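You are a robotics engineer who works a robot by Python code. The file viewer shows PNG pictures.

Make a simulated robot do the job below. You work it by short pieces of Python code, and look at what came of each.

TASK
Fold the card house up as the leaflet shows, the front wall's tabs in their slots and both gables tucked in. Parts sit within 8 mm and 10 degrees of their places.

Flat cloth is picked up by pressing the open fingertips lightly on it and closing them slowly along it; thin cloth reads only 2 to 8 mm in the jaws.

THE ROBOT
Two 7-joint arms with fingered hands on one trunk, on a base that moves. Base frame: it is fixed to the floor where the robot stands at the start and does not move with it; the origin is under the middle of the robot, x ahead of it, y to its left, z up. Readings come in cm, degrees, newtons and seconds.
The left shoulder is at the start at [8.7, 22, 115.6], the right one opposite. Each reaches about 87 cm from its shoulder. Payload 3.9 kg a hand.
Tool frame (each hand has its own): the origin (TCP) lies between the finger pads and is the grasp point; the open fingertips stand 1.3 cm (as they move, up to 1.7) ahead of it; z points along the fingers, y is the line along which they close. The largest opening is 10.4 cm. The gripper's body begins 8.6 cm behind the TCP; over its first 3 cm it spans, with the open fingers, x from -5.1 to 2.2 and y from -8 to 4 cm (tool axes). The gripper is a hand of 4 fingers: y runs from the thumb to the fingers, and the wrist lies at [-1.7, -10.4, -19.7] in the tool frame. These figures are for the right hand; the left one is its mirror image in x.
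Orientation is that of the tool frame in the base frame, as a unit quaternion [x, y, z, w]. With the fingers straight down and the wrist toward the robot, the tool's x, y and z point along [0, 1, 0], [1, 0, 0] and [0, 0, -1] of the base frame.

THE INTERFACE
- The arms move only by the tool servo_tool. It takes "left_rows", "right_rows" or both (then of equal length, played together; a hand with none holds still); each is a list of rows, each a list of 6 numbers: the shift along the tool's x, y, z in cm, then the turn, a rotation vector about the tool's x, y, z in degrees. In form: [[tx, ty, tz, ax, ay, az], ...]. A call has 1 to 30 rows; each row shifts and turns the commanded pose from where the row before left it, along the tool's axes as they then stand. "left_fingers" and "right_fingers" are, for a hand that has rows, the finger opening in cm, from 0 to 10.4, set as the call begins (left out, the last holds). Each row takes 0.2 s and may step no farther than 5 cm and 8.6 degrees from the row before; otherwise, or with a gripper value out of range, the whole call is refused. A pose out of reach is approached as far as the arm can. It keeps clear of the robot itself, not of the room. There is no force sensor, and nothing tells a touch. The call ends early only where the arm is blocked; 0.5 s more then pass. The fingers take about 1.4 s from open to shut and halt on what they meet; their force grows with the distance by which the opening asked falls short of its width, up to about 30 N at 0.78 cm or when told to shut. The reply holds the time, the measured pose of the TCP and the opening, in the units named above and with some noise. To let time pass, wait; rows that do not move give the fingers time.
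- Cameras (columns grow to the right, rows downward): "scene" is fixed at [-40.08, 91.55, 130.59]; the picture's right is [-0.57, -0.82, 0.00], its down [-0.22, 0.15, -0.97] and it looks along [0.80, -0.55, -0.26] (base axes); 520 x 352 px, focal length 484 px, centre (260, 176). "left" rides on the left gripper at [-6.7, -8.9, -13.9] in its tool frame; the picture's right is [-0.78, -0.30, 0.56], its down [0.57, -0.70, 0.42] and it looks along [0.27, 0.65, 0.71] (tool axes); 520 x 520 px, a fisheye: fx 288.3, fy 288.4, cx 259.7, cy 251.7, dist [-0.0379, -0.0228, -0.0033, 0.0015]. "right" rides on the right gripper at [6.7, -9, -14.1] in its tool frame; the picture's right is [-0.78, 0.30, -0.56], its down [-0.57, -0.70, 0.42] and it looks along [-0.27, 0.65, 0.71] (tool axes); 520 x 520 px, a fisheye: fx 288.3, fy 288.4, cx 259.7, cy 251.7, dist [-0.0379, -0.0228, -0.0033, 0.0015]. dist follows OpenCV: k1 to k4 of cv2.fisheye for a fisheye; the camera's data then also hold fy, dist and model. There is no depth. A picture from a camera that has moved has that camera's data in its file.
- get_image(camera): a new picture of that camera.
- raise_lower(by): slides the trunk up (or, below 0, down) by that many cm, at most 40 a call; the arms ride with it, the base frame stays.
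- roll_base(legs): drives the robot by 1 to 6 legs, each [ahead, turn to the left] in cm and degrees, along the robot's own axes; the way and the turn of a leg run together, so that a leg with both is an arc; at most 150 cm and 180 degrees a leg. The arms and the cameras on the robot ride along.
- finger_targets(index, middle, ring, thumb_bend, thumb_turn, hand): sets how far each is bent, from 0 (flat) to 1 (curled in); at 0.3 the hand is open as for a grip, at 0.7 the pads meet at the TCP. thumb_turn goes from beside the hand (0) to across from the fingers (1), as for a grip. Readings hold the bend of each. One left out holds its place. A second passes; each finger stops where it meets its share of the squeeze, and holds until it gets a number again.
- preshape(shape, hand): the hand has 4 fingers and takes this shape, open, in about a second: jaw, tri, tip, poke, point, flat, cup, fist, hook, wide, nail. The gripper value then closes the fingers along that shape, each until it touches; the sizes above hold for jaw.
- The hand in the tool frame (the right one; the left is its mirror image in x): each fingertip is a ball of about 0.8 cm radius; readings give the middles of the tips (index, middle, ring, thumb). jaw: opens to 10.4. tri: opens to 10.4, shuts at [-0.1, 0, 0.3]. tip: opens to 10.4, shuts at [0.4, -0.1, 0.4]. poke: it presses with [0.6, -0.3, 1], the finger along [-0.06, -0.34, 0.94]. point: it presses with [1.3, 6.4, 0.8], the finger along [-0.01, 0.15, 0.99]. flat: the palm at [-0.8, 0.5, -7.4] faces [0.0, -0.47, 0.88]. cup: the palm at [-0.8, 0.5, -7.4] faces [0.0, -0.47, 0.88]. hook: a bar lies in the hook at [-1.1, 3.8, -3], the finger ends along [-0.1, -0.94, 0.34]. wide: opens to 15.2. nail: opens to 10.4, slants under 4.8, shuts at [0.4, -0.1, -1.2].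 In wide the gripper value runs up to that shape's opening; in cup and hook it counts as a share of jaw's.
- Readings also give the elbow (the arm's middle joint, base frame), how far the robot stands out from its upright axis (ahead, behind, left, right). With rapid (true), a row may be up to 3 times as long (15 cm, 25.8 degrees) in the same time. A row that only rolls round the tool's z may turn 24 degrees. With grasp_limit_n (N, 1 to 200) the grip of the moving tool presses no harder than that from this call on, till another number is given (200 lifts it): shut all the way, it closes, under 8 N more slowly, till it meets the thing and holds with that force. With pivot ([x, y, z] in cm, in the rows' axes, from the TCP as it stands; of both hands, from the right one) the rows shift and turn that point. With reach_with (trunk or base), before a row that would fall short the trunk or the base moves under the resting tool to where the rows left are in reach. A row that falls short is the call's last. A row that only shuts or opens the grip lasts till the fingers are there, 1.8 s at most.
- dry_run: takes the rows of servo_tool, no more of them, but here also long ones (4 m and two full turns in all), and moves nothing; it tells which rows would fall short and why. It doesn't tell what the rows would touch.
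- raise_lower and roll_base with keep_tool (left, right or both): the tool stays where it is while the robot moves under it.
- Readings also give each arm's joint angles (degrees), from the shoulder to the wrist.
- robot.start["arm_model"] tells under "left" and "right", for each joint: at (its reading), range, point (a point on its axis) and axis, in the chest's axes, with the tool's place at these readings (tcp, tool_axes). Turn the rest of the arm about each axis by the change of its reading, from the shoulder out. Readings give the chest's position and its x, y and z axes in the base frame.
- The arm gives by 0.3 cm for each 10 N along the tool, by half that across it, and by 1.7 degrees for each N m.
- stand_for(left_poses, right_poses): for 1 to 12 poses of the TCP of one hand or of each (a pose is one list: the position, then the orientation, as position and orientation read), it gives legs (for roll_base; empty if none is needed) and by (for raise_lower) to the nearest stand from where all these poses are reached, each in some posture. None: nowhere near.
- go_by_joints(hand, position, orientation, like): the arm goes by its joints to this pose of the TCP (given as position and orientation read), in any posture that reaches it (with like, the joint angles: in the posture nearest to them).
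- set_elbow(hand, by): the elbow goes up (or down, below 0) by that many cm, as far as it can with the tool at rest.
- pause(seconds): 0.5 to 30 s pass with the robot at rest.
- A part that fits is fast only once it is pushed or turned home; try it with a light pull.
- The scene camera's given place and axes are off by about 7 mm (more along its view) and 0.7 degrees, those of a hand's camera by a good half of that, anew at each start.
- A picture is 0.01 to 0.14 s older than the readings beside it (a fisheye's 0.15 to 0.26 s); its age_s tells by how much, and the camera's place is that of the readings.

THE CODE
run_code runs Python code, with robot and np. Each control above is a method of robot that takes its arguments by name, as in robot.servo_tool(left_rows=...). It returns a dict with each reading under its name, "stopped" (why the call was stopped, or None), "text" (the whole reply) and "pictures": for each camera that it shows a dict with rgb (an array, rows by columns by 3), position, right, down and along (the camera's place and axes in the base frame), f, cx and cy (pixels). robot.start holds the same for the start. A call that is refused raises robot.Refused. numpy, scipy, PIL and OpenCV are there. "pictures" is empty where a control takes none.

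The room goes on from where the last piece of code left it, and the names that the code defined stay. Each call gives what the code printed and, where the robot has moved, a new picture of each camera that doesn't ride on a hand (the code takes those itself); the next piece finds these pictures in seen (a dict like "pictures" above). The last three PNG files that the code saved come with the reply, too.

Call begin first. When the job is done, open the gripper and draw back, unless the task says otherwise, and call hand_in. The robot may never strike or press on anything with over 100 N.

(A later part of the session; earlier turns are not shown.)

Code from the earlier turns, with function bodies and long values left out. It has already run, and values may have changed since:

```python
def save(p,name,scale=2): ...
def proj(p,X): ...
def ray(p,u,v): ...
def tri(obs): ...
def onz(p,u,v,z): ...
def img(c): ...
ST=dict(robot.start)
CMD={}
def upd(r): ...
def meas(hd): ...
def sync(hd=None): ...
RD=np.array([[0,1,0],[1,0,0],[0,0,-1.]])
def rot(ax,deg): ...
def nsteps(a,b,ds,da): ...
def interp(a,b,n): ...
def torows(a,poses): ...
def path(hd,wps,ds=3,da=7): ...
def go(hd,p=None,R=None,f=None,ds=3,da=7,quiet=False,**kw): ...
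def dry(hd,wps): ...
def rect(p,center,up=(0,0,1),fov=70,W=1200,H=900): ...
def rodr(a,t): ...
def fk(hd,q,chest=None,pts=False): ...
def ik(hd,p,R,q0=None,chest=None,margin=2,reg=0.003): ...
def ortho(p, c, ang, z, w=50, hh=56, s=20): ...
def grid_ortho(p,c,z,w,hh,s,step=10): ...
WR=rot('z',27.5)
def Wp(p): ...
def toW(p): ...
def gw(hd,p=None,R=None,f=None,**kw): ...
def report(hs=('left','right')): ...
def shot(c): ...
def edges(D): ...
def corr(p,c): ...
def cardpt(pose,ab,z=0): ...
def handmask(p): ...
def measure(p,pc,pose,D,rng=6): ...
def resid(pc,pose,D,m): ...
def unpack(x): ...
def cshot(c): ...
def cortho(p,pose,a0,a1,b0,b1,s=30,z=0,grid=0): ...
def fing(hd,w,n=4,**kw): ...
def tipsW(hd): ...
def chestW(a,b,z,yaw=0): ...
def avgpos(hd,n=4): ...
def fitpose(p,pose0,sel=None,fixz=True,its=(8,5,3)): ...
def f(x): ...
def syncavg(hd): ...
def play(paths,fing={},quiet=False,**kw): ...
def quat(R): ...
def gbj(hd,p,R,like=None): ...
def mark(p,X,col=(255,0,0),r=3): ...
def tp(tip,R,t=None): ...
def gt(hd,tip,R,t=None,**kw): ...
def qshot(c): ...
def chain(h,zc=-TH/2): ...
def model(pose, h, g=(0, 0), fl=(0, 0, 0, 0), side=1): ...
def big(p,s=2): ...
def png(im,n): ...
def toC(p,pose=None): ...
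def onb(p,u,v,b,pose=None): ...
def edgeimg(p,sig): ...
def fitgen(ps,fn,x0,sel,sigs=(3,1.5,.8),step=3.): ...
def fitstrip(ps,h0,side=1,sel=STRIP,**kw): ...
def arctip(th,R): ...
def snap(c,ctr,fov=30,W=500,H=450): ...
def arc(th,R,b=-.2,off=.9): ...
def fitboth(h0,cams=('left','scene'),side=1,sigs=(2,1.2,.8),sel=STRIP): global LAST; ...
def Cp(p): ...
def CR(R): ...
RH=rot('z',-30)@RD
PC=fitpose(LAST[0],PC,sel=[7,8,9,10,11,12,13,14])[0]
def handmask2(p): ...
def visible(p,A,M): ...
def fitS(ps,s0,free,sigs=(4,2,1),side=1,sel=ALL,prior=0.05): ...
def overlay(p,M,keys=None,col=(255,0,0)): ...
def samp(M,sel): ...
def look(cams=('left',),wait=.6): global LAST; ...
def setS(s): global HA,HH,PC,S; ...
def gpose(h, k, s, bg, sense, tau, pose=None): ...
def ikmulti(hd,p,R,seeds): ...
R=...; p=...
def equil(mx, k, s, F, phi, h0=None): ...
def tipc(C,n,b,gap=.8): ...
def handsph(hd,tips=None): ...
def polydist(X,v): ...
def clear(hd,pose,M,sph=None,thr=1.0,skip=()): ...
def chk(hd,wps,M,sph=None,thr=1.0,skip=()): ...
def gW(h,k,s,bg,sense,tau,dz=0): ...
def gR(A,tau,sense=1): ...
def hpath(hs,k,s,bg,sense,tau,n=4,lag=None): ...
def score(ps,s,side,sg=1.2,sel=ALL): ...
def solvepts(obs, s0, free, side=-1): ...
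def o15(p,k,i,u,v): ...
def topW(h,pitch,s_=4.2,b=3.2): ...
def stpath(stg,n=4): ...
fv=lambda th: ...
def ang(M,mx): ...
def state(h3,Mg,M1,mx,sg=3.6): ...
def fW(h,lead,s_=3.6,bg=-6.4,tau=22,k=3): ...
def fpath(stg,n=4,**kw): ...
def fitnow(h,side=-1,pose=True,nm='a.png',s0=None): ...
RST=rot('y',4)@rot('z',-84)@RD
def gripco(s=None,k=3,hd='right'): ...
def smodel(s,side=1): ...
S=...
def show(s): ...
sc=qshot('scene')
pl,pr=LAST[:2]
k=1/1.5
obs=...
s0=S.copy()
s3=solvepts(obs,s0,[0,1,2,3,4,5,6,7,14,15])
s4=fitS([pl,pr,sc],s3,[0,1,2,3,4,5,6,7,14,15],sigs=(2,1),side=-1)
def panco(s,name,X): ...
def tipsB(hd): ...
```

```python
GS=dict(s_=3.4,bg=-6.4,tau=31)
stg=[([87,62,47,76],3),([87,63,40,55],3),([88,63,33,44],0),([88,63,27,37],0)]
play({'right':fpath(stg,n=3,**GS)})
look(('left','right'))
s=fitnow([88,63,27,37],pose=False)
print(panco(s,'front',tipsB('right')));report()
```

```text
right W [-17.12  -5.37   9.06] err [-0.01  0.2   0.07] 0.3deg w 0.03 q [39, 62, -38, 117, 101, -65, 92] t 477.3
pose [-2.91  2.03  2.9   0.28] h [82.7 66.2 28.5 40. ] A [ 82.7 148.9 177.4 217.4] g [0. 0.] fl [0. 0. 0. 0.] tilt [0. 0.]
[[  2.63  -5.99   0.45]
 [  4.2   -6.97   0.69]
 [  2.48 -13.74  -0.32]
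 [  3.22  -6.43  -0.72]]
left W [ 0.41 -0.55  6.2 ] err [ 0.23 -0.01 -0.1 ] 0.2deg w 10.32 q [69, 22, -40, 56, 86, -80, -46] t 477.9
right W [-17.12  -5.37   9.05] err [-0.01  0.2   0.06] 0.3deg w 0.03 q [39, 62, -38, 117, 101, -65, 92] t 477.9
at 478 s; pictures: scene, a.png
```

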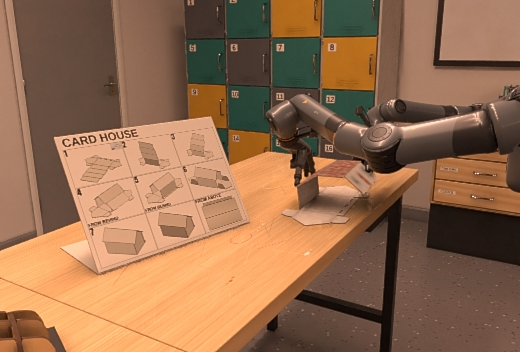

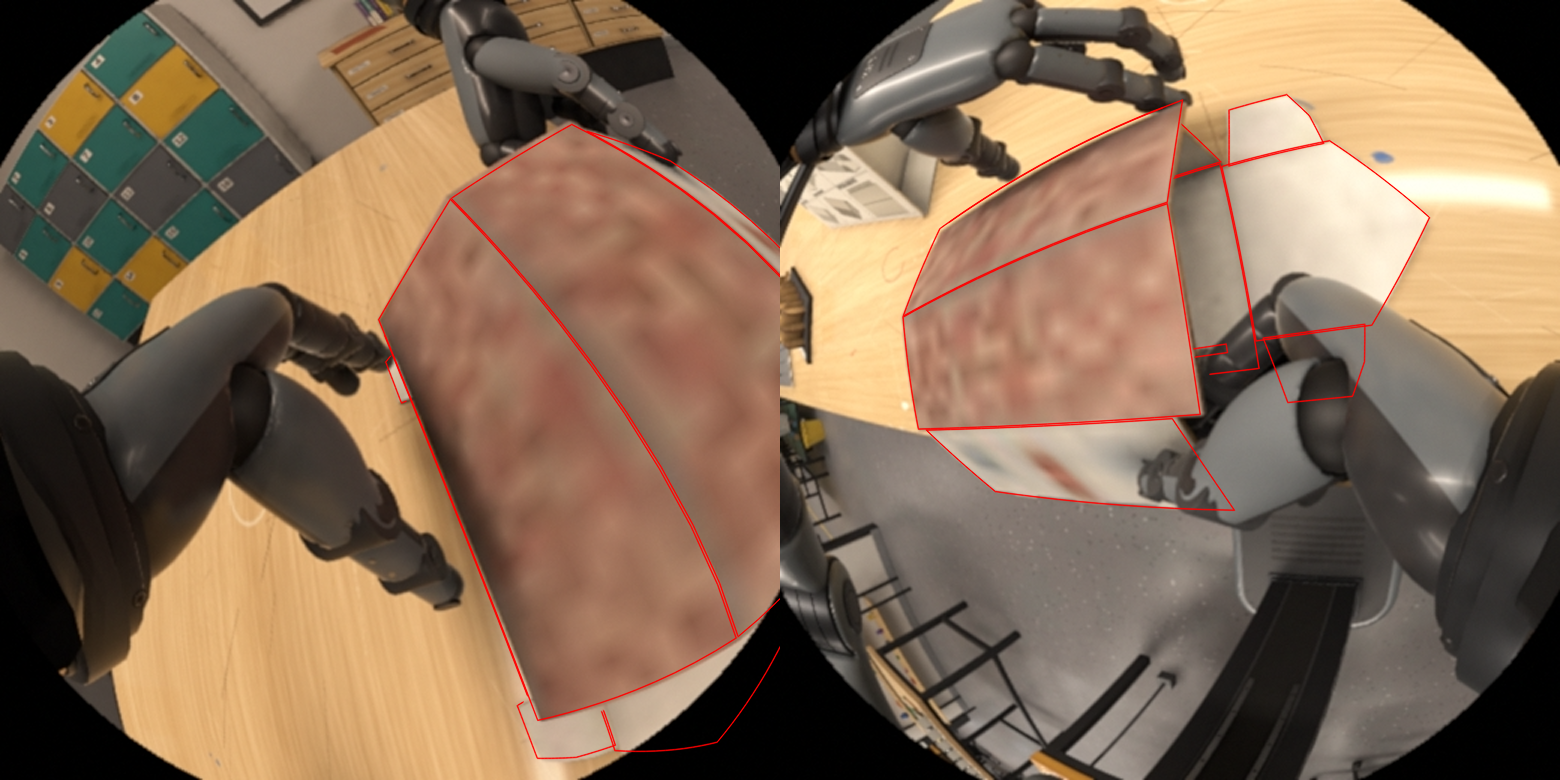

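```python
setS(s)
from scipy.optimize import minimize
def pin(h,s_=3.4):
    P,A=chain(h,.15);a=np.radians(A[3]);return P[3]+s_*np.array([np.cos(a),np.sin(a)]),A[3],P[4]+.27*np.array([np.cos(a),np.sin(a)])
def simstep(h,r,tgt,Ah,kp=1.5,s_=3.4,extra=None):
    def mom(h): 
        rr=np.clip(r,.67*h,1.5*h);return h-rr,rr
    def E(x):
        e=0
        for t,r0 in zip(x,r):
            hi=r0/.67;lo=r0/1.5
            if t>hi: e+=.5*(hi-r0)**2+.165*(t*t-hi*hi)
            elif t<lo: e+=.5*(lo-r0)**2+.25*(lo*lo-t*t)
            else: e+=.5*(t-r0)**2
        p,A,ed=pin(x,s_);e+=.5*kp*(A-Ah)**2+3000*((p-tgt)**2).sum()+3000*min(ed[1]-.27,0)**2*(ed[0]>-12.2)
        if extra: e+=extra(x)
        return e
    x=minimize(E,h,method='BFGS').x;return x,np.clip(r,.67*x,1.5*x)
def simpath(wp,h,r,n=6,**kw):
    h=np.array(h,float);r=np.array(r,float);p,A,_=pin(h);cur=np.r_[p,A]
    for w in wp:
        for u in np.linspace(0,1,n+1)[1:]:
            t=cur+(np.array(w)-cur)*u;h,r=simstep(h,r,t[:2],t[2],**kw)
        cur=np.array(w,float);p,A,ed=pin(h);print(w,'h',h.round(),'r',r.round(),'A',round(A),'edge',ed.round(1))
    return h,r
h0=[85,65,30,41]
print(pin(h0))
simpath([(-13.2,5.5,260),(-11,4.6,272),(-9,4.4,280),(-7,4.3,285),(-5.5,4.2,285),(-4.5,4.2,285),(-4,4.2,285),(-8,4.5,275),(-10.85,3.8,270)],h0,h0)
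print()
simpath([(-13.2,6.5,260),(-11,6,272),(-9,6,280),(-7,6,285),(-5.5,6,285),(-4.5,6,285),(-8,5,275),(-10.85,3.8,270)],h0,h0)
```

```text
pose [-2.91  2.03  2.9   0.28] h [82.7 66.2 28.5 40. ] A [ 82.7 148.9 177.4 217.4] g [0. 0.] fl [0. 0. 0. 0.] tilt [0. 0.]
(array([-15.19,   8.45]), 221, array([-17.99,   6.01]))
(-13.2, 5.5, 260) h [82. 69. 43. 57.] r [85. 65. 30. 41.] A 251 edge [-14.4   2. ]
(-11, 4.6, 272) h [76. 70. 58. 60.] r [85. 65. 39. 41.] A 264 edge [-11.4   0.9]
(-9, 4.4, 280) h [71. 68. 71. 62.] r [85. 65. 48. 42.] A 273 edge [-8.8  0.7]
(-7, 4.3, 285) h [66. 66. 84. 64.] r [85. 65. 56. 43.] A 280 edge [-6.4  0.6]
(-5.5, 4.2, 285) h [62. 64. 94. 62.] r [85. 65. 63. 43.] A 282 edge [-4.7  0.6]
(-4.5, 4.2, 285) h [ 59.  62. 101.  62.] r [85. 65. 67. 43.] A 284 edge [-3.7  0.6]
(-4, 4.2, 285) h [ 58.  61. 104.  62.] r [85. 65. 69. 43.] A 284 edge [-3.1  0.6]
(-8, 4.5, 275) h [70. 61. 84. 56.] r [85. 65. 69. 43.] A 271 edge [-7.9  0.8]
(-10.85, 3.8, 270) h [82. 62. 71. 49.] r [85. 65. 69. 43.] A 264 edge [-11.3   0.2]

(-13.2, 6.5, 260) h [82. 66. 42. 59.] r [85. 65. 30. 41.] A 249 edge [-14.6   3. ]
(-11, 6, 272) h [75. 67. 54. 66.] r [85. 65. 36. 44.] A 262 edge [-11.5   2.3]
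(-9, 6, 280) h [69. 65. 66. 71.] r [85. 65. 44. 48.] A 271 edge [-9.   2.3]
(-7, 6, 285) h [63. 62. 78. 74.] r [85. 65. 52. 50.] A 278 edge [-6.5  2.3]
(-5.5, 6, 285) h [58. 60. 87. 74.] r [85. 65. 58. 50.] A 279 edge [-4.9  2.3]
(-4.5, 6, 285) h [54. 59. 91. 75.] r [81. 65. 61. 50.] A 280 edge [-3.9  2.3]
(-8, 5, 275) h [67. 65. 78. 63.] r [81. 65. 61. 50.] A 272 edge [-7.9  1.3]
(-10.85, 3.8, 270) h [80. 66. 66. 55.] r [81. 65. 61. 50.] A 266 edge [-11.1   0.2]
at 478 s; pictures: none, as the robot has not moved
```

```python
PC0=PC.copy()
keyp=[([65,63,72,76],6),([62,64,94,64],0),([85,36,119,45],-8),([90,50,80,50],0)]
for s_,bg,tau in [(3.4,-6.4,31),(4.2,-6.4,31),(4.2,-6.8,25),(3.8,-6.8,22),(4.2,-6.8,20)]:
    print(s_,bg,tau)
    for h,ld in keyp:
        ps=fW(h,ld,s_=s_,bg=bg,tau=tau);M=model(PC,h,side=0)
        q,e=ik('right',*ps,np.array([13,56,-39,125,40,-23,78.]))
        print('  ',h,pin(h)[2].round(1),round(e,2),q.round(),clear('right',ps,M,thr=1.0,skip=('front',)))
print([ (j['range']) for j in robot.start['arm_model']['right']['joints']] if 'joints' in robot.start['arm_model']['right'] else robot.start['arm_model']['right'])
```

```text
3.4 -6.4 31
   [65, 63, 72, 76] [-7.3  2.6] 0.0 [ 20.  56. -42. 118.  43. -16.  72.] {'index-roof2': -0.6}
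   [62, 64, 94, 64] [-4.6  0.6] 0.0 [ 23.  54. -46. 111.  43. -10.  70.] {'index-roof2': 0.1}
   [85, 36, 119, 45] [-4.7  0.2] 0.0 [ 26.  56. -47. 112.  51. -16.  70.] {}
   [90, 50, 80, 50] [-10.8   0. ] 0.0 [ 19.  59. -43. 122.  50. -23.  75.] {'index-roof2': 0.5}
4.2 -6.4 31
   [65, 63, 72, 76] [-7.3  2.6] 0.0 [ 20.  56. -43. 117.  42. -15.  72.] {'index-roof2': 0.0}
   [62, 64, 94, 64] [-4.6  0.6] 0.0 [ 24.  53. -47. 110.  43.  -9.  69.] {'index-roof2': 0.6}
   [85, 36, 119, 45] [-4.7  0.2] 0.0 [ 26.  55. -48. 111.  51. -15.  69.] {}
   [90, 50, 80, 50] [-10.8   0. ] 0.0 [ 18.  59. -44. 121.  50. -22.  75.] {'middletip-floor': 0.9, 'ring-gableR': 1.0}
4.2 -6.8 25
   [65, 63, 72, 76] [-7.3  2.6] 0.0 [ 23.  59. -48. 115.  46.  -4.  74.] {'index-roof2': 0.6}
   [62, 64, 94, 64] [-4.6  0.6] 0.0 [ 28.  57. -54. 107.  44.   2.  75.] {}
   [85, 36, 119, 45] [-4.7  0.2] 0.01 [ 32.  60. -58. 108.  51.  -1.  77.] {'middletip-floor': 1.0, 'ring-gableR': 0.8}
   [90, 50, 80, 50] [-10.8   0. ] 0.0 [ 20.  62. -47. 120.  55. -12.  74.] {'middletip-floor': 0.8, 'ring-gableR': 0.4, 'ring-flapRf': 0.9, 'ring-table': 0.7}
3.8 -6.8 22
   [65, 63, 72, 76] [-7.3  2.6] 0.0 [ 24.  61. -51. 114.  46.   1.  77.] {'index-roof2': 0.4}
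   [62, 64, 94, 64] [-4.6  0.6] 0.01 [ 15.  42. -29. 108.  86. -21.  24.] {'index-roof2': 1.0}
   [85, 36, 119, 45] [-4.7  0.2] 0.01 [ 20.  49. -36. 109.  82. -18.  39.] {'ring-gableR': 0.9}
   [90, 50, 80, 50] [-10.8   0. ] 0.0 [ 22.  64. -51. 119.  56.  -7.  76.] {'ring-gableR': 0.5, 'ring-flapRf': 1.0, 'ring-table': 0.8}
4.2 -6.8 20
   [65, 63, 72, 76] [-7.3  2.6] 0.01 [ 14.  48. -31. 114.  85. -17.  32.] {'index-roof2': 0.9}
   [62, 64, 94, 64] [-4.6  0.6] 0.01 [ 12.  36. -23. 106.  89. -27.  17.] {'ring-gableR': 1.0}
   [85, 36, 119, 45] [-4.7  0.2] 0.01 [ 16.  42. -29. 107.  86. -24.  31.] {'middletip-floor': 0.9, 'ring-gableR': 0.3, 'ring-table': 0.6}
   [90, 50, 80, 50] [-10.8   0. ] 0.0 [ 24.  65. -55. 118.  53.  -2.  80.] {'middletip-floor': 0.8, 'palm-gableR': 0.9, 'ring-gableR': -0.1, 'ring-flapRf': 0.4, 'ring-table': 0.2}
{'at': [27.72, 45.02, -0.99, 138.32, 45.97, -115.03, 41.95], 'range': [[-66.0, 170.0], [-23.0, 147.0], [-147.0, 147.0], [2.0, 144.0], [-164.0, 164.0], [-115.0, 115.0], [-172.0, 172.0]], 'point': [[6.98, -15.35, 0.01], [7.93, -22.23, 0.23], [11.5, -28.11, -5.06], [22.48, -41.37, -16.11], [28.37, -35.78, -8.25], [38.23, -26.32, 11.46], [41.54, -26.32, 7.07]], 'axis': [[-0.0001, -0.9553, 0.2955], [-0.8852, -0.1375, -0.4445], [0.4114, -0.6773, -0.6099], [-0.2019, -0.7202, 0.6637], [0.2838, 0.6056, 0.7435], [0.5336, -0.7439, 0.4022], [0.6018, -0.0002, -0.7987]], 'slides': [False, False, False, False, False, False, False], 'tcp': [48.67, -24.64, -8.2], 'tool_axes': [[0.0004, 1.0, 0.0001], [1.0, -0.0004, -0.0001], [-0.0001, 0.0001, -1.0]]}
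at 478 s; pictures: none, as the robot has not moved
```

```python
M=smodel(S,-1)
def WP(pW,RW): return (Wp(pW),WR@RW)
wps=[WP([2.5,-.5,7],CR(RST)),WP([3.5,-.5,13],CR(RST)),WP([3.5,9,16],CR(RST)),WP(Cp([-2,17,16]),CR(rot('z',-60)@RD)),WP(Cp([-5.8,16,7]),CR(RH))]
r=chk('left',wps,M,thr=1.5)
```

```text
clear {'index-back': 1.2, 'indextip-back': 0.9, 'thumbtip-back': 1.3, 'index-roof1': 1.2, 'indextip-roof1': 1.2, 'thumbtip-roof1': 1.5} ikerr 0.0 [ 28.  56. -27. 122.  52. -73.  25.]
at 478 s; pictures: none, as the robot has not moved
```

```python
play({'left':path('left',wps)})
upd(robot.preshape(shape='jaw',hand='left'));fing('left',3.5,6)
look(('left','right'))
s=fitnow(np.diff(np.r_[0,S[4:8]]))
```

```text
left W [-9.31 17.74  6.85] err [ 0.2   0.03 -0.15] 0.3deg w 10.31 q [30, 60, -30, 121, 54, -70, 27] t 482.0
pose [-2.73  2.06  2.69  0.28] h [83.  67.1 27.3 39.3] A [ 83.  150.1 177.4 216.7] g [0. 0.] fl [0. 0. 0. 0.] tilt [0. 0.]
at 486 s; pictures: scene, a.png
```

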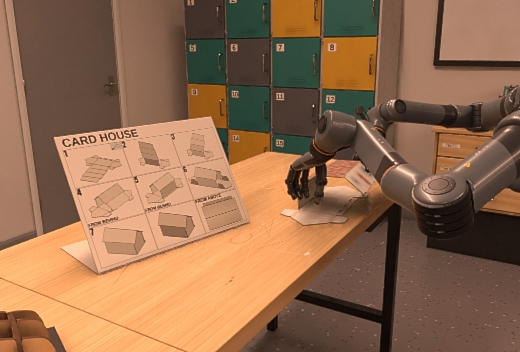

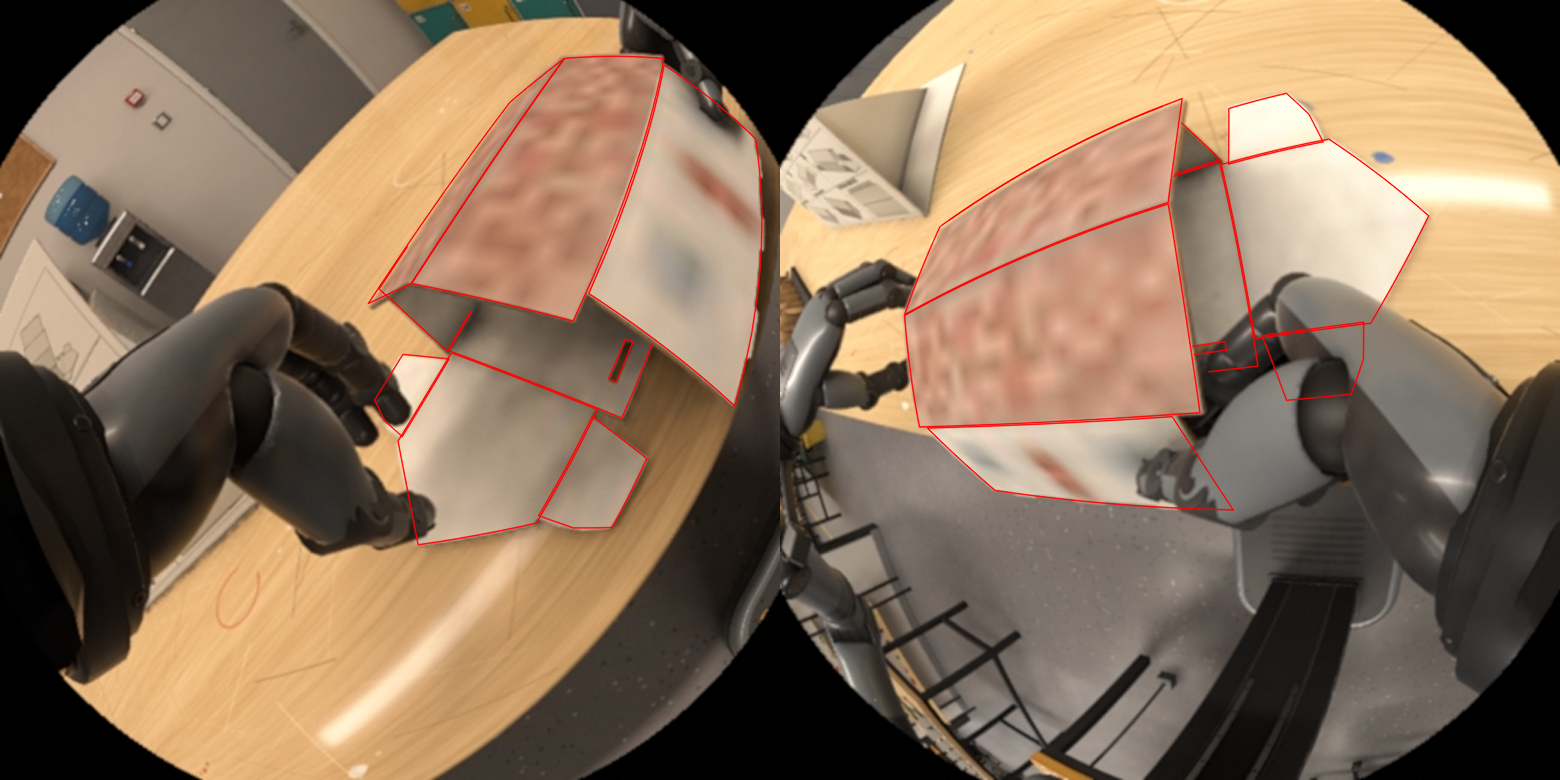

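```python
setS(s)
gw('left',Cp([-5.8,15.3,2.5]),CR(RH),ds=2)
gw('left',Cp([-5.8,15.3,.85]),CR(RH),ds=.5)
print(ST['left_fingertips'])
fing('right',3.0,6)
look(('left','right'))
s=fitnow(np.diff(np.r_[0,S[4:8]]))
print(panco(s,'front',tipsB('right')));report()
```

```text
pose [-2.73  2.06  2.69  0.28] h [83.  67.1 27.3 39.3] A [ 83.  150.1 177.4 216.7] g [0. 0.] fl [0. 0. 0. 0.] tilt [0. 0.]
left W [-8.93 17.11  2.39] err [ 0.31  0.04 -0.11] 0.2deg w 3.47 q [27, 57, -34, 118, 48, -65, 26] t 487.0
left W [-9.   17.06  1.65] err [ 0.25 -0.01  0.8 ] 0.1deg w 3.54 q [27, 56, -35, 117, 47, -65, 26] t 488.1
[[-0.86, 2.53, 0.43], [1.04, 2.55, 0.39], [3.26, 2.51, -0.04], [0.06, -2.66, 0.34]]
pose [-2.53  1.95  2.76  0.28] h [87.4 61.6 28.6 41.5] A [ 87.4 149.  177.5 219.1] g [0. 0.] fl [0. 0. 0. 0.] tilt [0. 0.]
[[  2.55  -5.88   2.57]
 [  4.28  -6.87   2.45]
 [  2.92 -12.84  -0.57]
 [  2.96  -6.34  -2.11]]
left W [-8.98 17.17  1.57] err [0.26 0.1  0.72] 0.2deg w 3.52 q [27, 56, -35, 118, 47, -65, 26] t 492.1
right W [-17.17  -5.4    9.06] err [-0.06  0.17  0.07] 0.3deg w 2.88 q [40, 62, -39, 116, 102, -64, 92] t 492.1
at 492 s; pictures: scene, a.png
```

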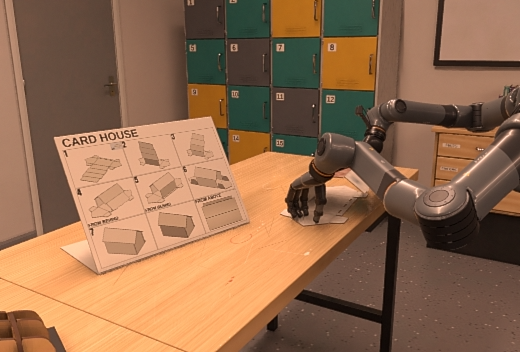

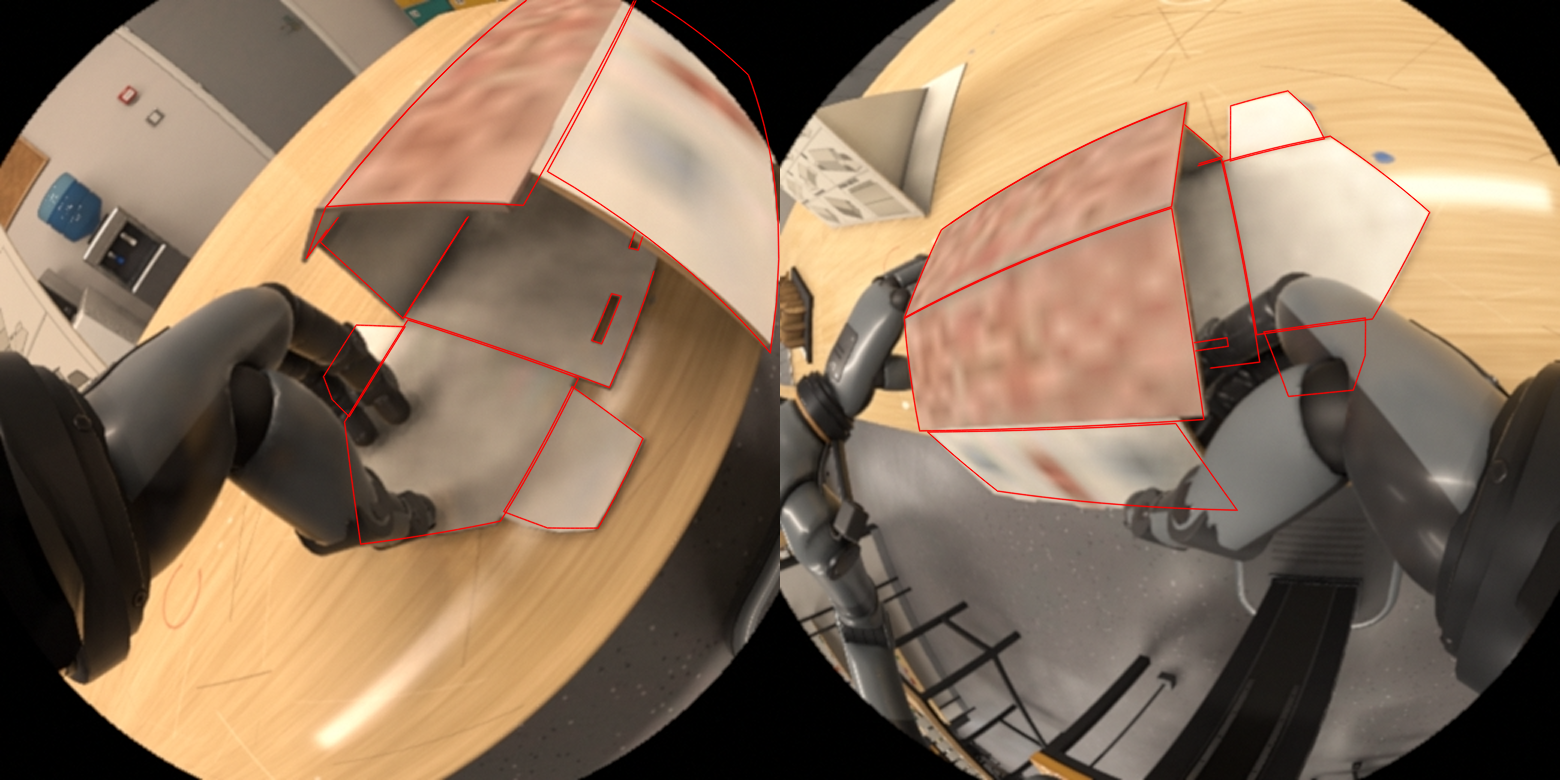

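```python
s[:3]=[-2.6,2.0,2.75];s[4:8]=np.cumsum([86.5,62.5,28.6,41]);setS(s)
GS=dict(s_=4.1,bg=-6.6,tau=30)
hh=np.diff(np.r_[0,S[4:8]])
play({'right':path('right',[fW(hh,0,**GS)],ds=.6,da=2)})
fing('right',0,6,grasp_limit_n=30)
look(('left','right'))
s=fitnow(hh)
print(panco(s,'front',tipsB('right')));report();print(ST['right_fingertips'])
def simpath(wp,h,r,n=6,s_=4.1,**kw):
    h=np.array(h,float);r=np.array(r,float);p,A,_=pin(h,s_);cur=np.r_[p,A]
    for w in wp:
        for u in np.linspace(0,1,n+1)[1:]:
            t=cur+(np.array(w)-cur)*u;h,r=simstep(h,r,t[:2],t[2],s_=s_,**kw)
        cur=np.array(w,float);p,A,ed=pin(h,s_);print(w,'h',h.round(),'r',r.round(),'A',round(A),'edge',ed.round(1))
    return h,r
print(pin(hh,4.1))
simpath([(-13.4,5.8,255),(-11,5.2,274),(-9,5.2,284),(-7,5.0,288),(-5.5,4.2,286),(-5.3,3.2,282)],hh,hh)
```

```text
pose [-2.6   2.    2.75  0.28] h [86.5 62.5 28.6 41. ] A [ 86.5 149.  177.6 218.6] g [0. 0.] fl [0. 0. 0. 0.] tilt [0. 0.]
right W [-18.17  -5.62   8.88] err [-0.11  0.02  0.23] 0.1deg w 2.89 q [37, 64, -38, 119, 100, -62, 90] t 492.7
pose [-2.54  2.02  2.58  0.28] h [84.4 64.3 27.4 37.9] A [ 84.4 148.6 176.  213.9] g [0. 0.] fl [0. 0. 0. 0.] tilt [0. 0.]
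[[  3.92  -6.08   0.65]
 [  5.31  -7.18   0.69]
 [  3.77 -13.83  -0.42]
 [  4.49  -6.76  -0.61]]
left W [-8.96 17.16  1.58] err [0.28 0.09 0.73] 0.2deg w 3.48 q [27, 56, -35, 118, 47, -64, 26] t 495.8
right W [-18.19  -5.58   8.85] err [-0.13  0.06  0.2 ] 0.1deg w 0.01 q [37, 64, -38, 119, 100, -62, 90] t 495.8
[[0.71, 0.6, 0.52], [-1.04, 0.52, 0.27], [-2.97, -0.48, -6.3], [-0.03, -0.7, 0.17]]
(array([-15.94,   8.54]), np.float64(218.6), array([-18.29,   6.66]))
(-13.4, 5.8, 255) h [81. 67. 43. 57.] r [86. 62. 29. 41.] A 248 edge [-14.6   3. ]
(-11, 5.2, 274) h [76. 65. 56. 67.] r [86. 62. 38. 45.] A 265 edge [-11.3   2.2]
(-9, 5.2, 284) h [72. 63. 66. 74.] r [86. 62. 44. 50.] A 276 edge [-8.7  2.2]
(-7, 5.0, 288) h [67. 61. 79. 75.] r [86. 62. 53. 50.] A 282 edge [-6.4  2. ]
(-5.5, 4.2, 286) h [63. 62. 91. 70.] r [86. 62. 61. 50.] A 285 edge [-4.8  1.3]
(-5.3, 3.2, 282) h [63. 65. 94. 63.] r [86. 62. 63. 50.] A 286 edge [-4.5  0.3]
at 496 s; pictures: scene, a.png
```

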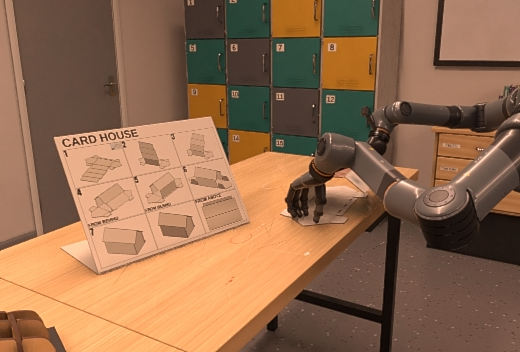

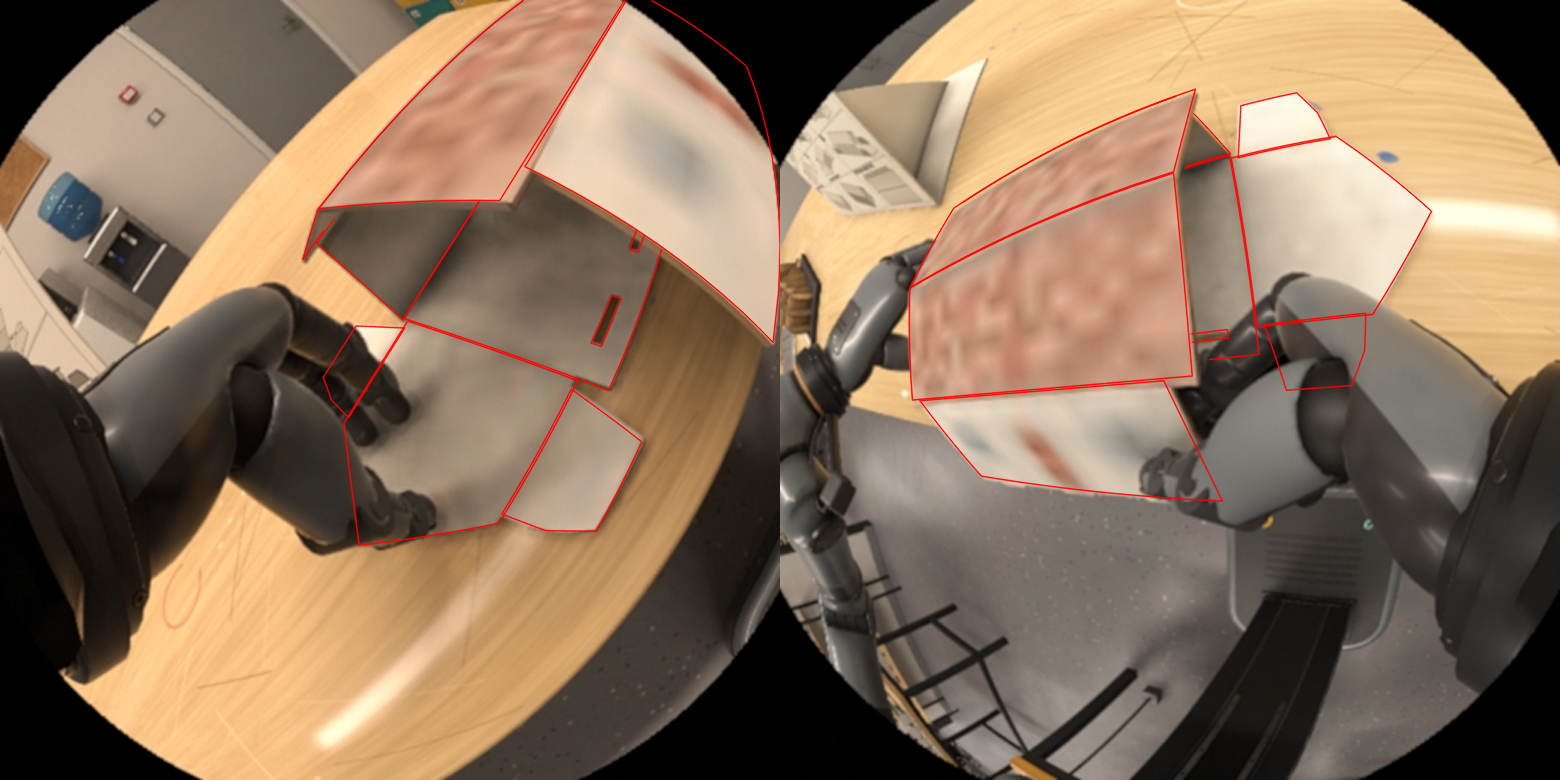

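```python
def pW(a,z,A,bg=-6.6,tau=30):
    an=np.radians(A);t=np.array([np.cos(an),0,np.sin(an)]);n=np.array([-np.sin(an),0,np.cos(an)])
    zz=np.cos(np.radians(tau))*np.array([0,1,0])+np.sin(np.radians(tau))*t;R=np.c_[np.cross(n,zz),n,zz];p=np.array([a,bg,z])-zz*.33
    Rz=rot('z',PC[2]);return (Wp(Rz@p+[PC[0],PC[1],0]),WR@Rz@R)
def ppath(stg,n=3,**kw):
    out=[]
    for a,b in zip(stg[:-1],stg[1:]):
        for u in np.linspace(0,1,n+1)[1:]: out.append(pW(*(np.array(a)+(np.array(b)-np.array(a))*u),**kw))
    return path('right',out,ds=2,da=7)
a=pW(-15.94,8.54,218.6);print(toW(a[0]),toW(CMD['right'][0]),np.abs(a[1]-CMD['right'][1]).max())
play({'right':ppath([(-15.94,8.54,218.6),(-14.8,7,238),(-13.4,5.8,255),(-11,5.1,272)])})
look(('left','right'))
s=fitnow([76,65,56,67])
print(panco(s,'front',tipsB('right')));report();print(pin(np.diff(np.r_[0,s[4:8]]),4.3))
```

```text
[-18.06  -5.64   8.64] [-18.06  -5.64   8.65] 1.1102230246251565e-16
right W [-13.34  -5.36   5.47] err [-0.08  0.04  0.21] 0.4deg w 0.01 q [17, 59, -40, 123, 51, -22, 73] t 498.1
pose [-1.98  2.46  4.51  0.28] h [85.6 66.  39.6 54.8] A [ 85.6 151.6 191.2 245.9] g [0. 0.] fl [0. 0. 0. 0.] tilt [0. 0.]
[[  2.44  -6.15   2.55]
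 [  3.75  -7.23   3.06]
 [  2.83 -13.96   1.33]
 [  3.44  -6.78   1.57]]
left W [-8.94 17.05  1.62] err [ 0.31 -0.02  0.77] 0.2deg w 3.66 q [27, 56, -35, 118, 47, -64, 26] t 498.7
right W [-13.33  -5.38   5.48] err [-0.07  0.02  0.22] 0.6deg w 0.01 q [17, 59, -40, 123, 51, -22, 73] t 498.7
(array([-14.41,   5.2 ]), np.float64(245.9292966297912), array([-15.55,   2.63]))
at 499 s; pictures: scene, a.png
```

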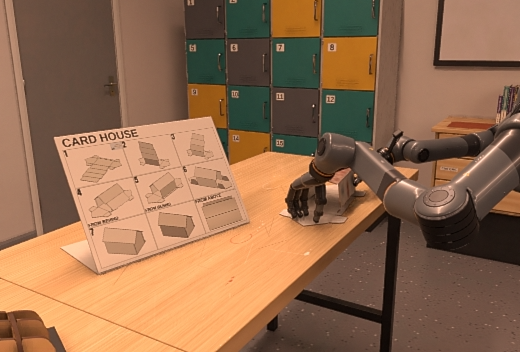

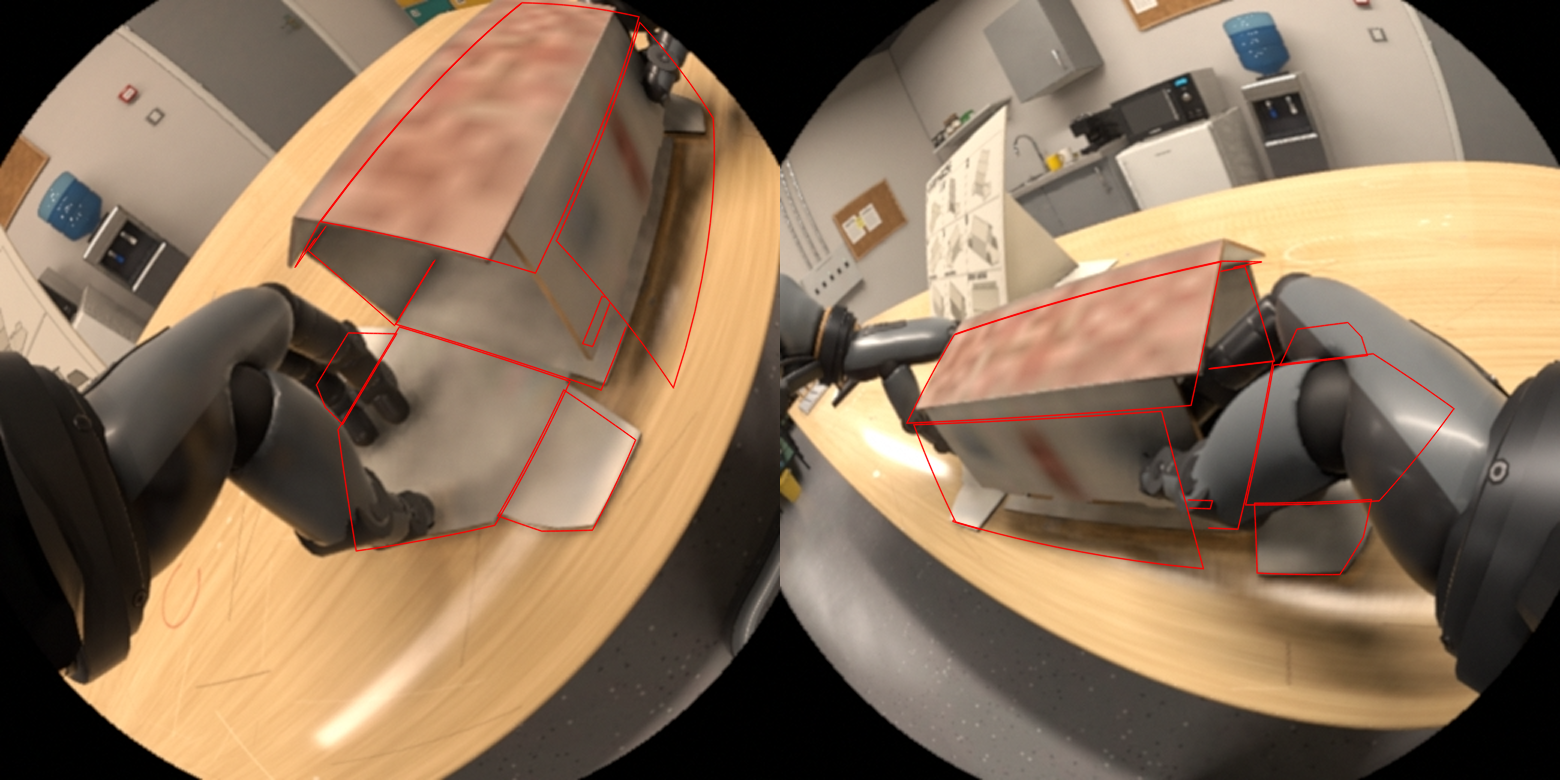

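```python
pl,pr=LAST[:2];k=1/1.5
obs=[(pl,'roof1',0,290*k,264*k),(pl,'roof1',1,295*k,217*k),(pl,'roof2',1,492*k,260*k),(pl,'front',1,594*k,359*k),(pl,'floor',3,606*k,385*k),(pl,'back',0,397*k,322*k),
     (pl,'flapLf',1,641*k,433*k),(pl,'flapLf',2,595*k,524*k),(pl,'gableL',2,358*k,548*k),
     (pr,'roof2',1,(917-780)*k,408*k),(pr,'roof2',2,(1197-780)*k,373*k),(pr,'roof2',3,(1224-780)*k,240*k),(pr,'roof1',3,(1265-780)*k,257*k),
     (pr,'flapRf',1,(1257-780)*k,573*k),(pr,'flapRf',2,(1340-780)*k,573*k),(pr,'flapLf',1,(978-780)*k,530*k)]
s0=S.copy();s0[4:8]=np.cumsum([76,65,56,67])
s3=solvepts(obs,s0,[0,1,2,3,4,5,6,7,8,14,15]);show(s3)
s4=fitS([pl,pr],s3,[0,1,2,3,4,5,6,7,8,14,15],sigs=(2,1),side=-1);show(s4)
png(np.hstack([overlay(big(p,1.5),smodel(s4,-1)) for p in (pl,pr)]),'a.png')
print(panco(s4,'front',tipsB('right')),pin(np.diff(np.r_[0,s4[4:8]]),4.3))
```

```text
rms 0.72
pose [-2.14  2.22  4.32  0.34] h [78.  70.4 45.2 71.8] A [ 78.  148.4 193.6 265.4] g [1. 0.] fl [0. 0. 0. 0.] tilt [ 1.2 -0.7]
pose [-2.13  2.25  4.38  0.54] h [76.1 73.1 43.3 71.5] A [ 76.1 149.2 192.5 264. ] g [2. 0.] fl [0. 0. 0. 0.] tilt [ 1.  -0.9]
[[  3.7   -6.05   0.5 ]
 [  5.11  -7.11   0.6 ]
 [  3.82 -13.86  -0.75]
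 [  4.37  -6.67  -0.73]] (array([-11.78,   4.76]), np.float64(264.007753175444), array([-12.08,   1.96]))
at 499 s; pictures: a.png
```

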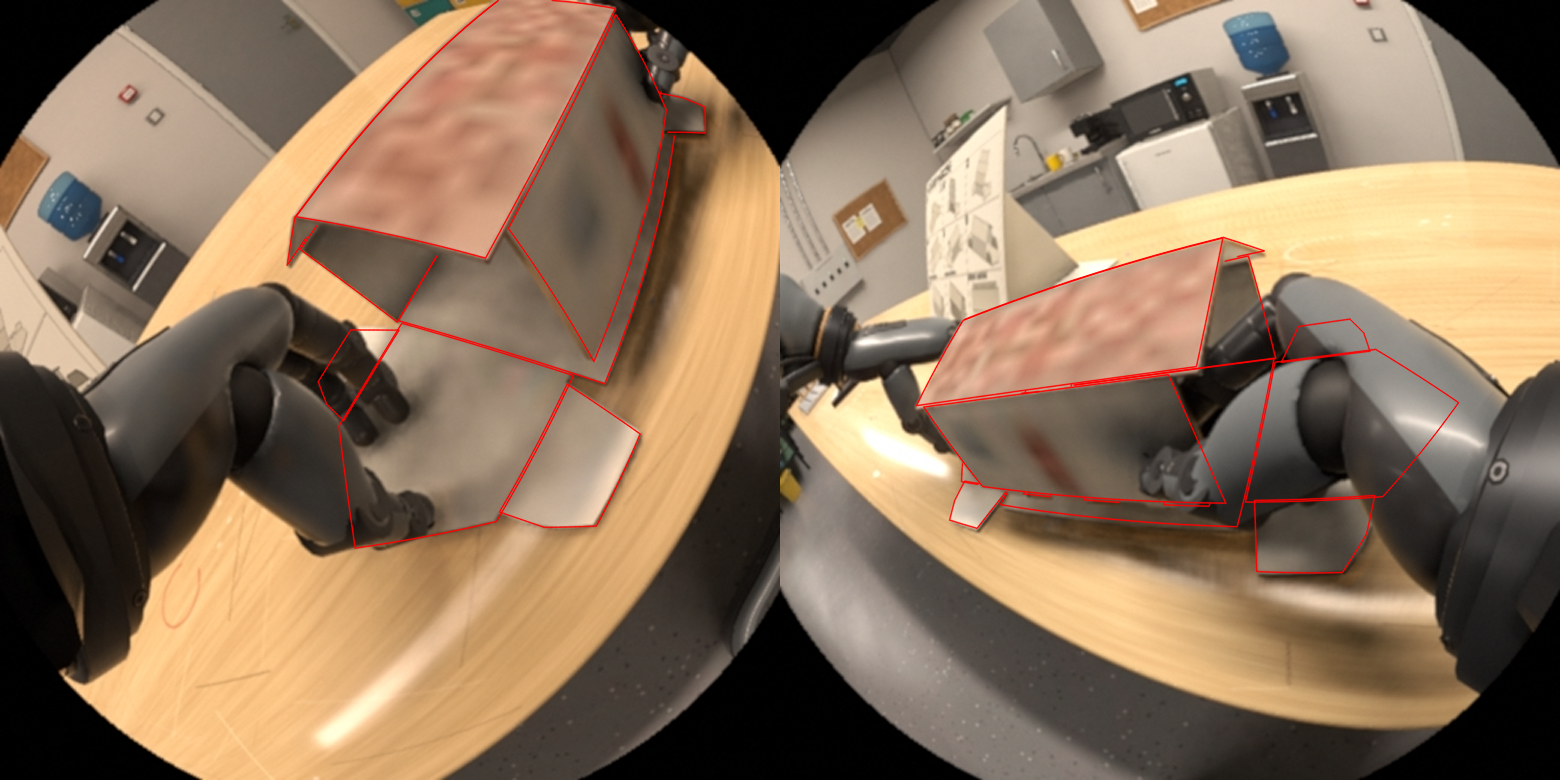

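```python
s=s4.copy();s[3]=.28;s[14:]=0;s[8]=0;setS(s)
p,R=CMD['left'];play({'left':path('left',[(p+[0,0,-.2],R)])})
play({'right':ppath([(-11.6,5.1,271),(-9.3,4.8,274),(-7.3,4.4,278)])})
look(('left','right'))
def fit2(h,free=(0,1,2,3,4,5,6,7,14,15),sigs=(5,3,2,1),ps=None,s0=None,nm='a.png'):
    ps=LAST if ps is None else ps
    s=(S if s0 is None else s0).copy();s[4:8]=np.cumsum(h)
    s=fitS(ps,s,list(free),sigs=sigs,side=-1);show(s)
    png(np.hstack([overlay(big(p,1.5),smodel(s,-1)) for p in ps[:2]]),nm);return s
s=fit2([69,70,68,68])
print(panco(s,'front',tipsB('right')),pin(np.diff(np.r_[0,s[4:8]]),4.3));report()
```

```text
pose [-2.13  2.25  4.38  0.28] h [76.1 73.1 43.3 71.5] A [ 76.1 149.2 192.5 264. ] g [0. 0.] fl [0. 0. 0. 0.] tilt [0. 0.]
left W [-8.94 17.05  1.61] err [ 0.31 -0.02  0.96] 0.3deg w 3.66 q [27, 56, -35, 117, 47, -64, 26] t 499.4
Traceback (most recent call last):
  File "code112", line 2, in <module>
    p,R=CMD['left'];play({'left':path('left',[(p+[0,0,-.2],R)])})
                    ~~~~^^^^^^^^^^^^^^^^^^^^^^^^^^^^^^^^^^^^^^^^^
RuntimeError: STOPPED None ['left']
at 499 s; pictures: scene
```

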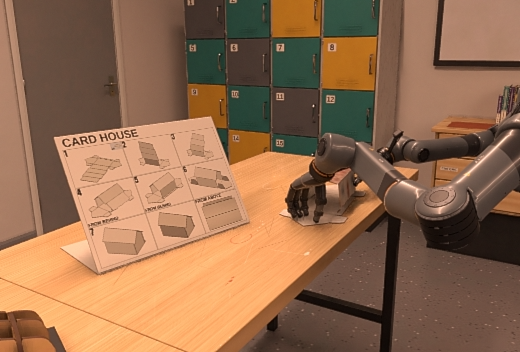

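```python
def fit2(h,free=(0,1,2,3,4,5,6,7,14,15),sigs=(5,3,2,1),ps=None,s0=None,nm='a.png'):
    ps=LAST if ps is None else ps
    s=(S if s0 is None else s0).copy();s[4:8]=np.cumsum(h)
    s=fitS(ps,s,list(free),sigs=sigs,side=-1);show(s)
    png(np.hstack([overlay(big(p,1.5),smodel(s,-1)) for p in ps[:2]]),nm);return s
print(toW(CMD['left'][0]))
play({'right':ppath([(-11.6,5.1,271),(-9.3,4.8,274),(-7.3,4.4,278)])})
look(('left','right'))
s=fit2([69,70,68,68])
print(panco(s,'front',tipsB('right')),pin(np.diff(np.r_[0,s[4:8]]),4.3));report()
```

```text
[-8.94 17.05  1.61]
right W [-8.96 -5.15  4.72] err [-0.05  0.02  0.16] 0.6deg w 0.01 q [26, 58, -47, 114, 60, -14, 62] t 501.2
pose [-2.02  2.41  5.88  0.33] h [69.7 80.2 54.7 66.9] A [ 69.7 149.9 204.6 271.5] g [0. 0.] fl [0. 0. 0. 0.] tilt [0.7 0.4]
[[  2.32  -5.99   2.94]
 [  3.71  -7.08   3.01]
 [  2.22 -13.81   1.73]
 [  2.94  -6.64   1.7 ]] (array([-10.04,   2.99]), np.float64(271.50374362449077), array([-9.97,  0.19]))
left W [-8.74 17.04  1.59] err [ 0.2  -0.01 -0.02] 0.2deg w 3.68 q [27, 56, -35, 117, 47, -64, 26] t 501.8
right W [-8.94 -5.15  4.72] err [-0.03  0.03  0.16] 0.5deg w 0.01 q [26, 58, -47, 114, 60, -14, 62] t 501.8
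at 502 s; pictures: scene, a.png
```

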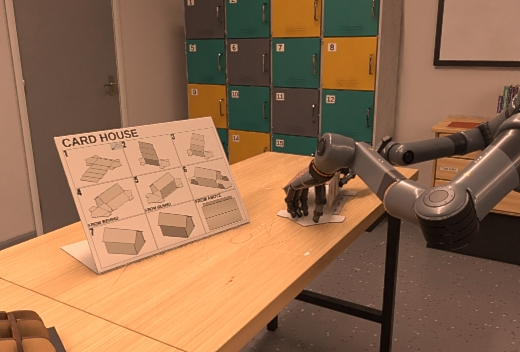

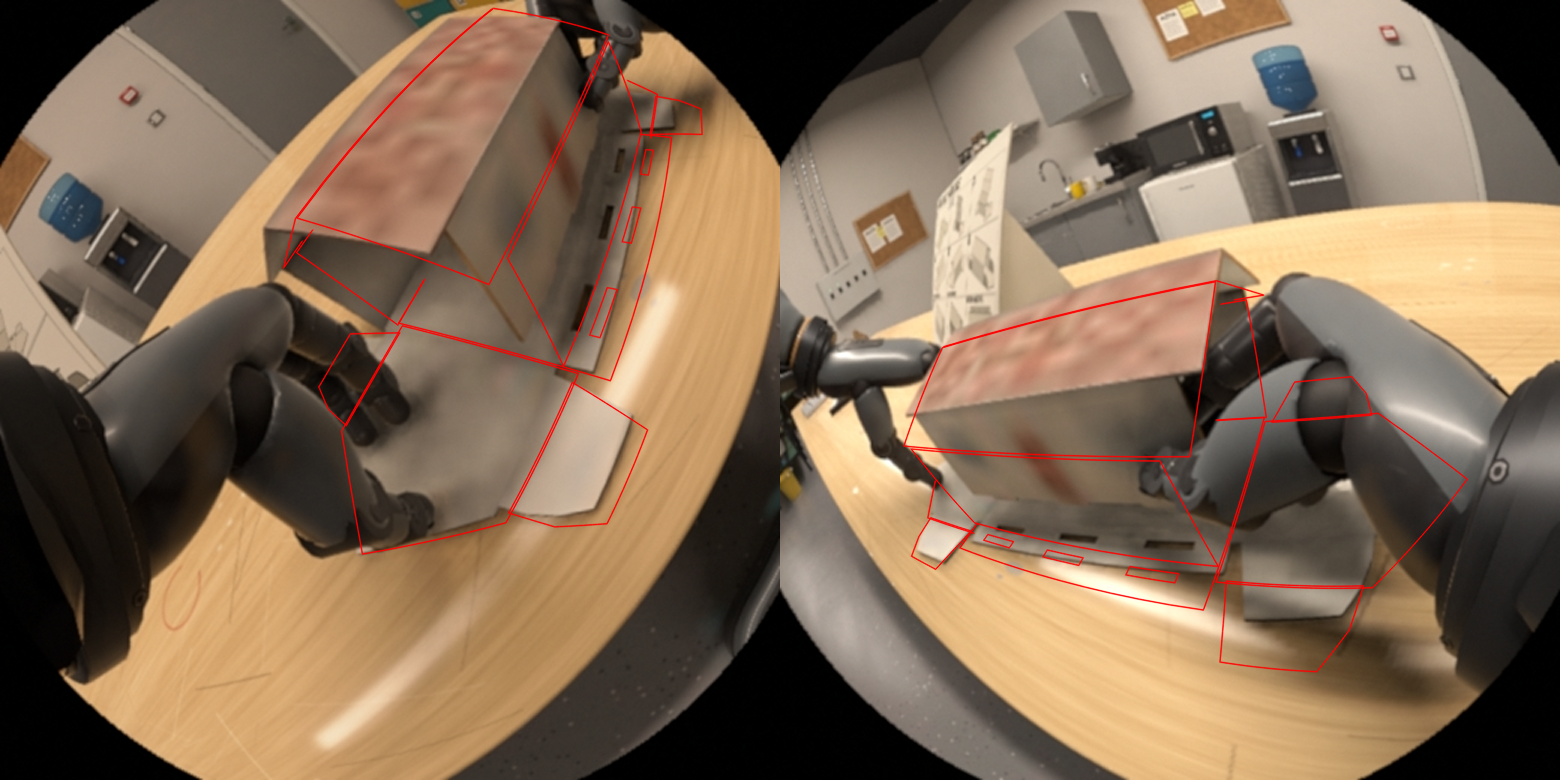

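```python
pl,pr=LAST[:2];k=1/1.5
obs=[(pl,'roof1',0,267*k,280*k),(pl,'roof1',1,265*k,229*k),(pl,'roof2',1,432*k,252*k),(pl,'front',1,523*k,341*k),(pl,'floor',3,596*k,371*k),(pl,'back',0,386*k,320*k),
     (pl,'flapLf',1,632*k,417*k),(pl,'flapLf',2,595*k,510*k),(pl,'flapRf',1,674*k,127*k),
     (pr,'roof2',1,(906-780)*k,414*k),(pr,'roof2',2,(1202-780)*k,371*k),(pr,'roof2',3,(1221-780)*k,250*k),(pr,'roof1',3,(1259-780)*k,283*k),
     (pr,'flapRf',1,(1245-780)*k,618*k),(pr,'flapRf',2,(1341-780)*k,614*k),(pr,'flapLf',1,(943-780)*k,562*k),(pr,'floor',2,(1224-780)*k,573*k)]
s0=S.copy();s0[4:8]=np.cumsum([69,70,68,68])
s3=solvepts(obs,s0,[0,1,2,3,4,5,6,7,8,14,15]);show(s3)
s4=fitS([pl,pr],s3,[0,1,2,3,4,5,6,7,8,14,15],sigs=(2,1),side=-1);show(s4)
png(np.hstack([overlay(big(p,1.5),smodel(s4,-1)) for p in (pl,pr)]),'a.png')
print(panco(s4,'front',tipsB('right')),pin(np.diff(np.r_[0,s4[4:8]]),4.3))
print(ST['left_fingertips'])
```

```text
rms 1.43
pose [-0.63  3.07  9.58  0.29] h [63.2 81.6 50.  77. ] A [ 63.2 144.8 194.8 271.8] g [2. 0.] fl [0. 0. 0. 0.] tilt [ 0.1 -0.1]
pose [-0.65  3.1   9.43  0.41] h [62.2 82.6 49.7 74.6] A [ 62.2 144.8 194.5 269. ] g [2. 0.] fl [0. 0. 0. 0.] tilt [ 0.4 -0. ]
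[[  3.68  -6.03   0.52]
 [  5.08  -7.11   0.57]
 [  3.69 -13.76  -1.18]
 [  4.36  -6.59  -0.74]] (array([-9.47,  4.36]), np.float64(269.0459793544278), array([-9.52,  1.55]))
[[-0.87, 2.52, 0.35], [1.04, 2.55, 0.39], [3.26, 2.51, -0.04], [0.03, -2.56, 0.24]]
at 502 s; pictures: a.png
```

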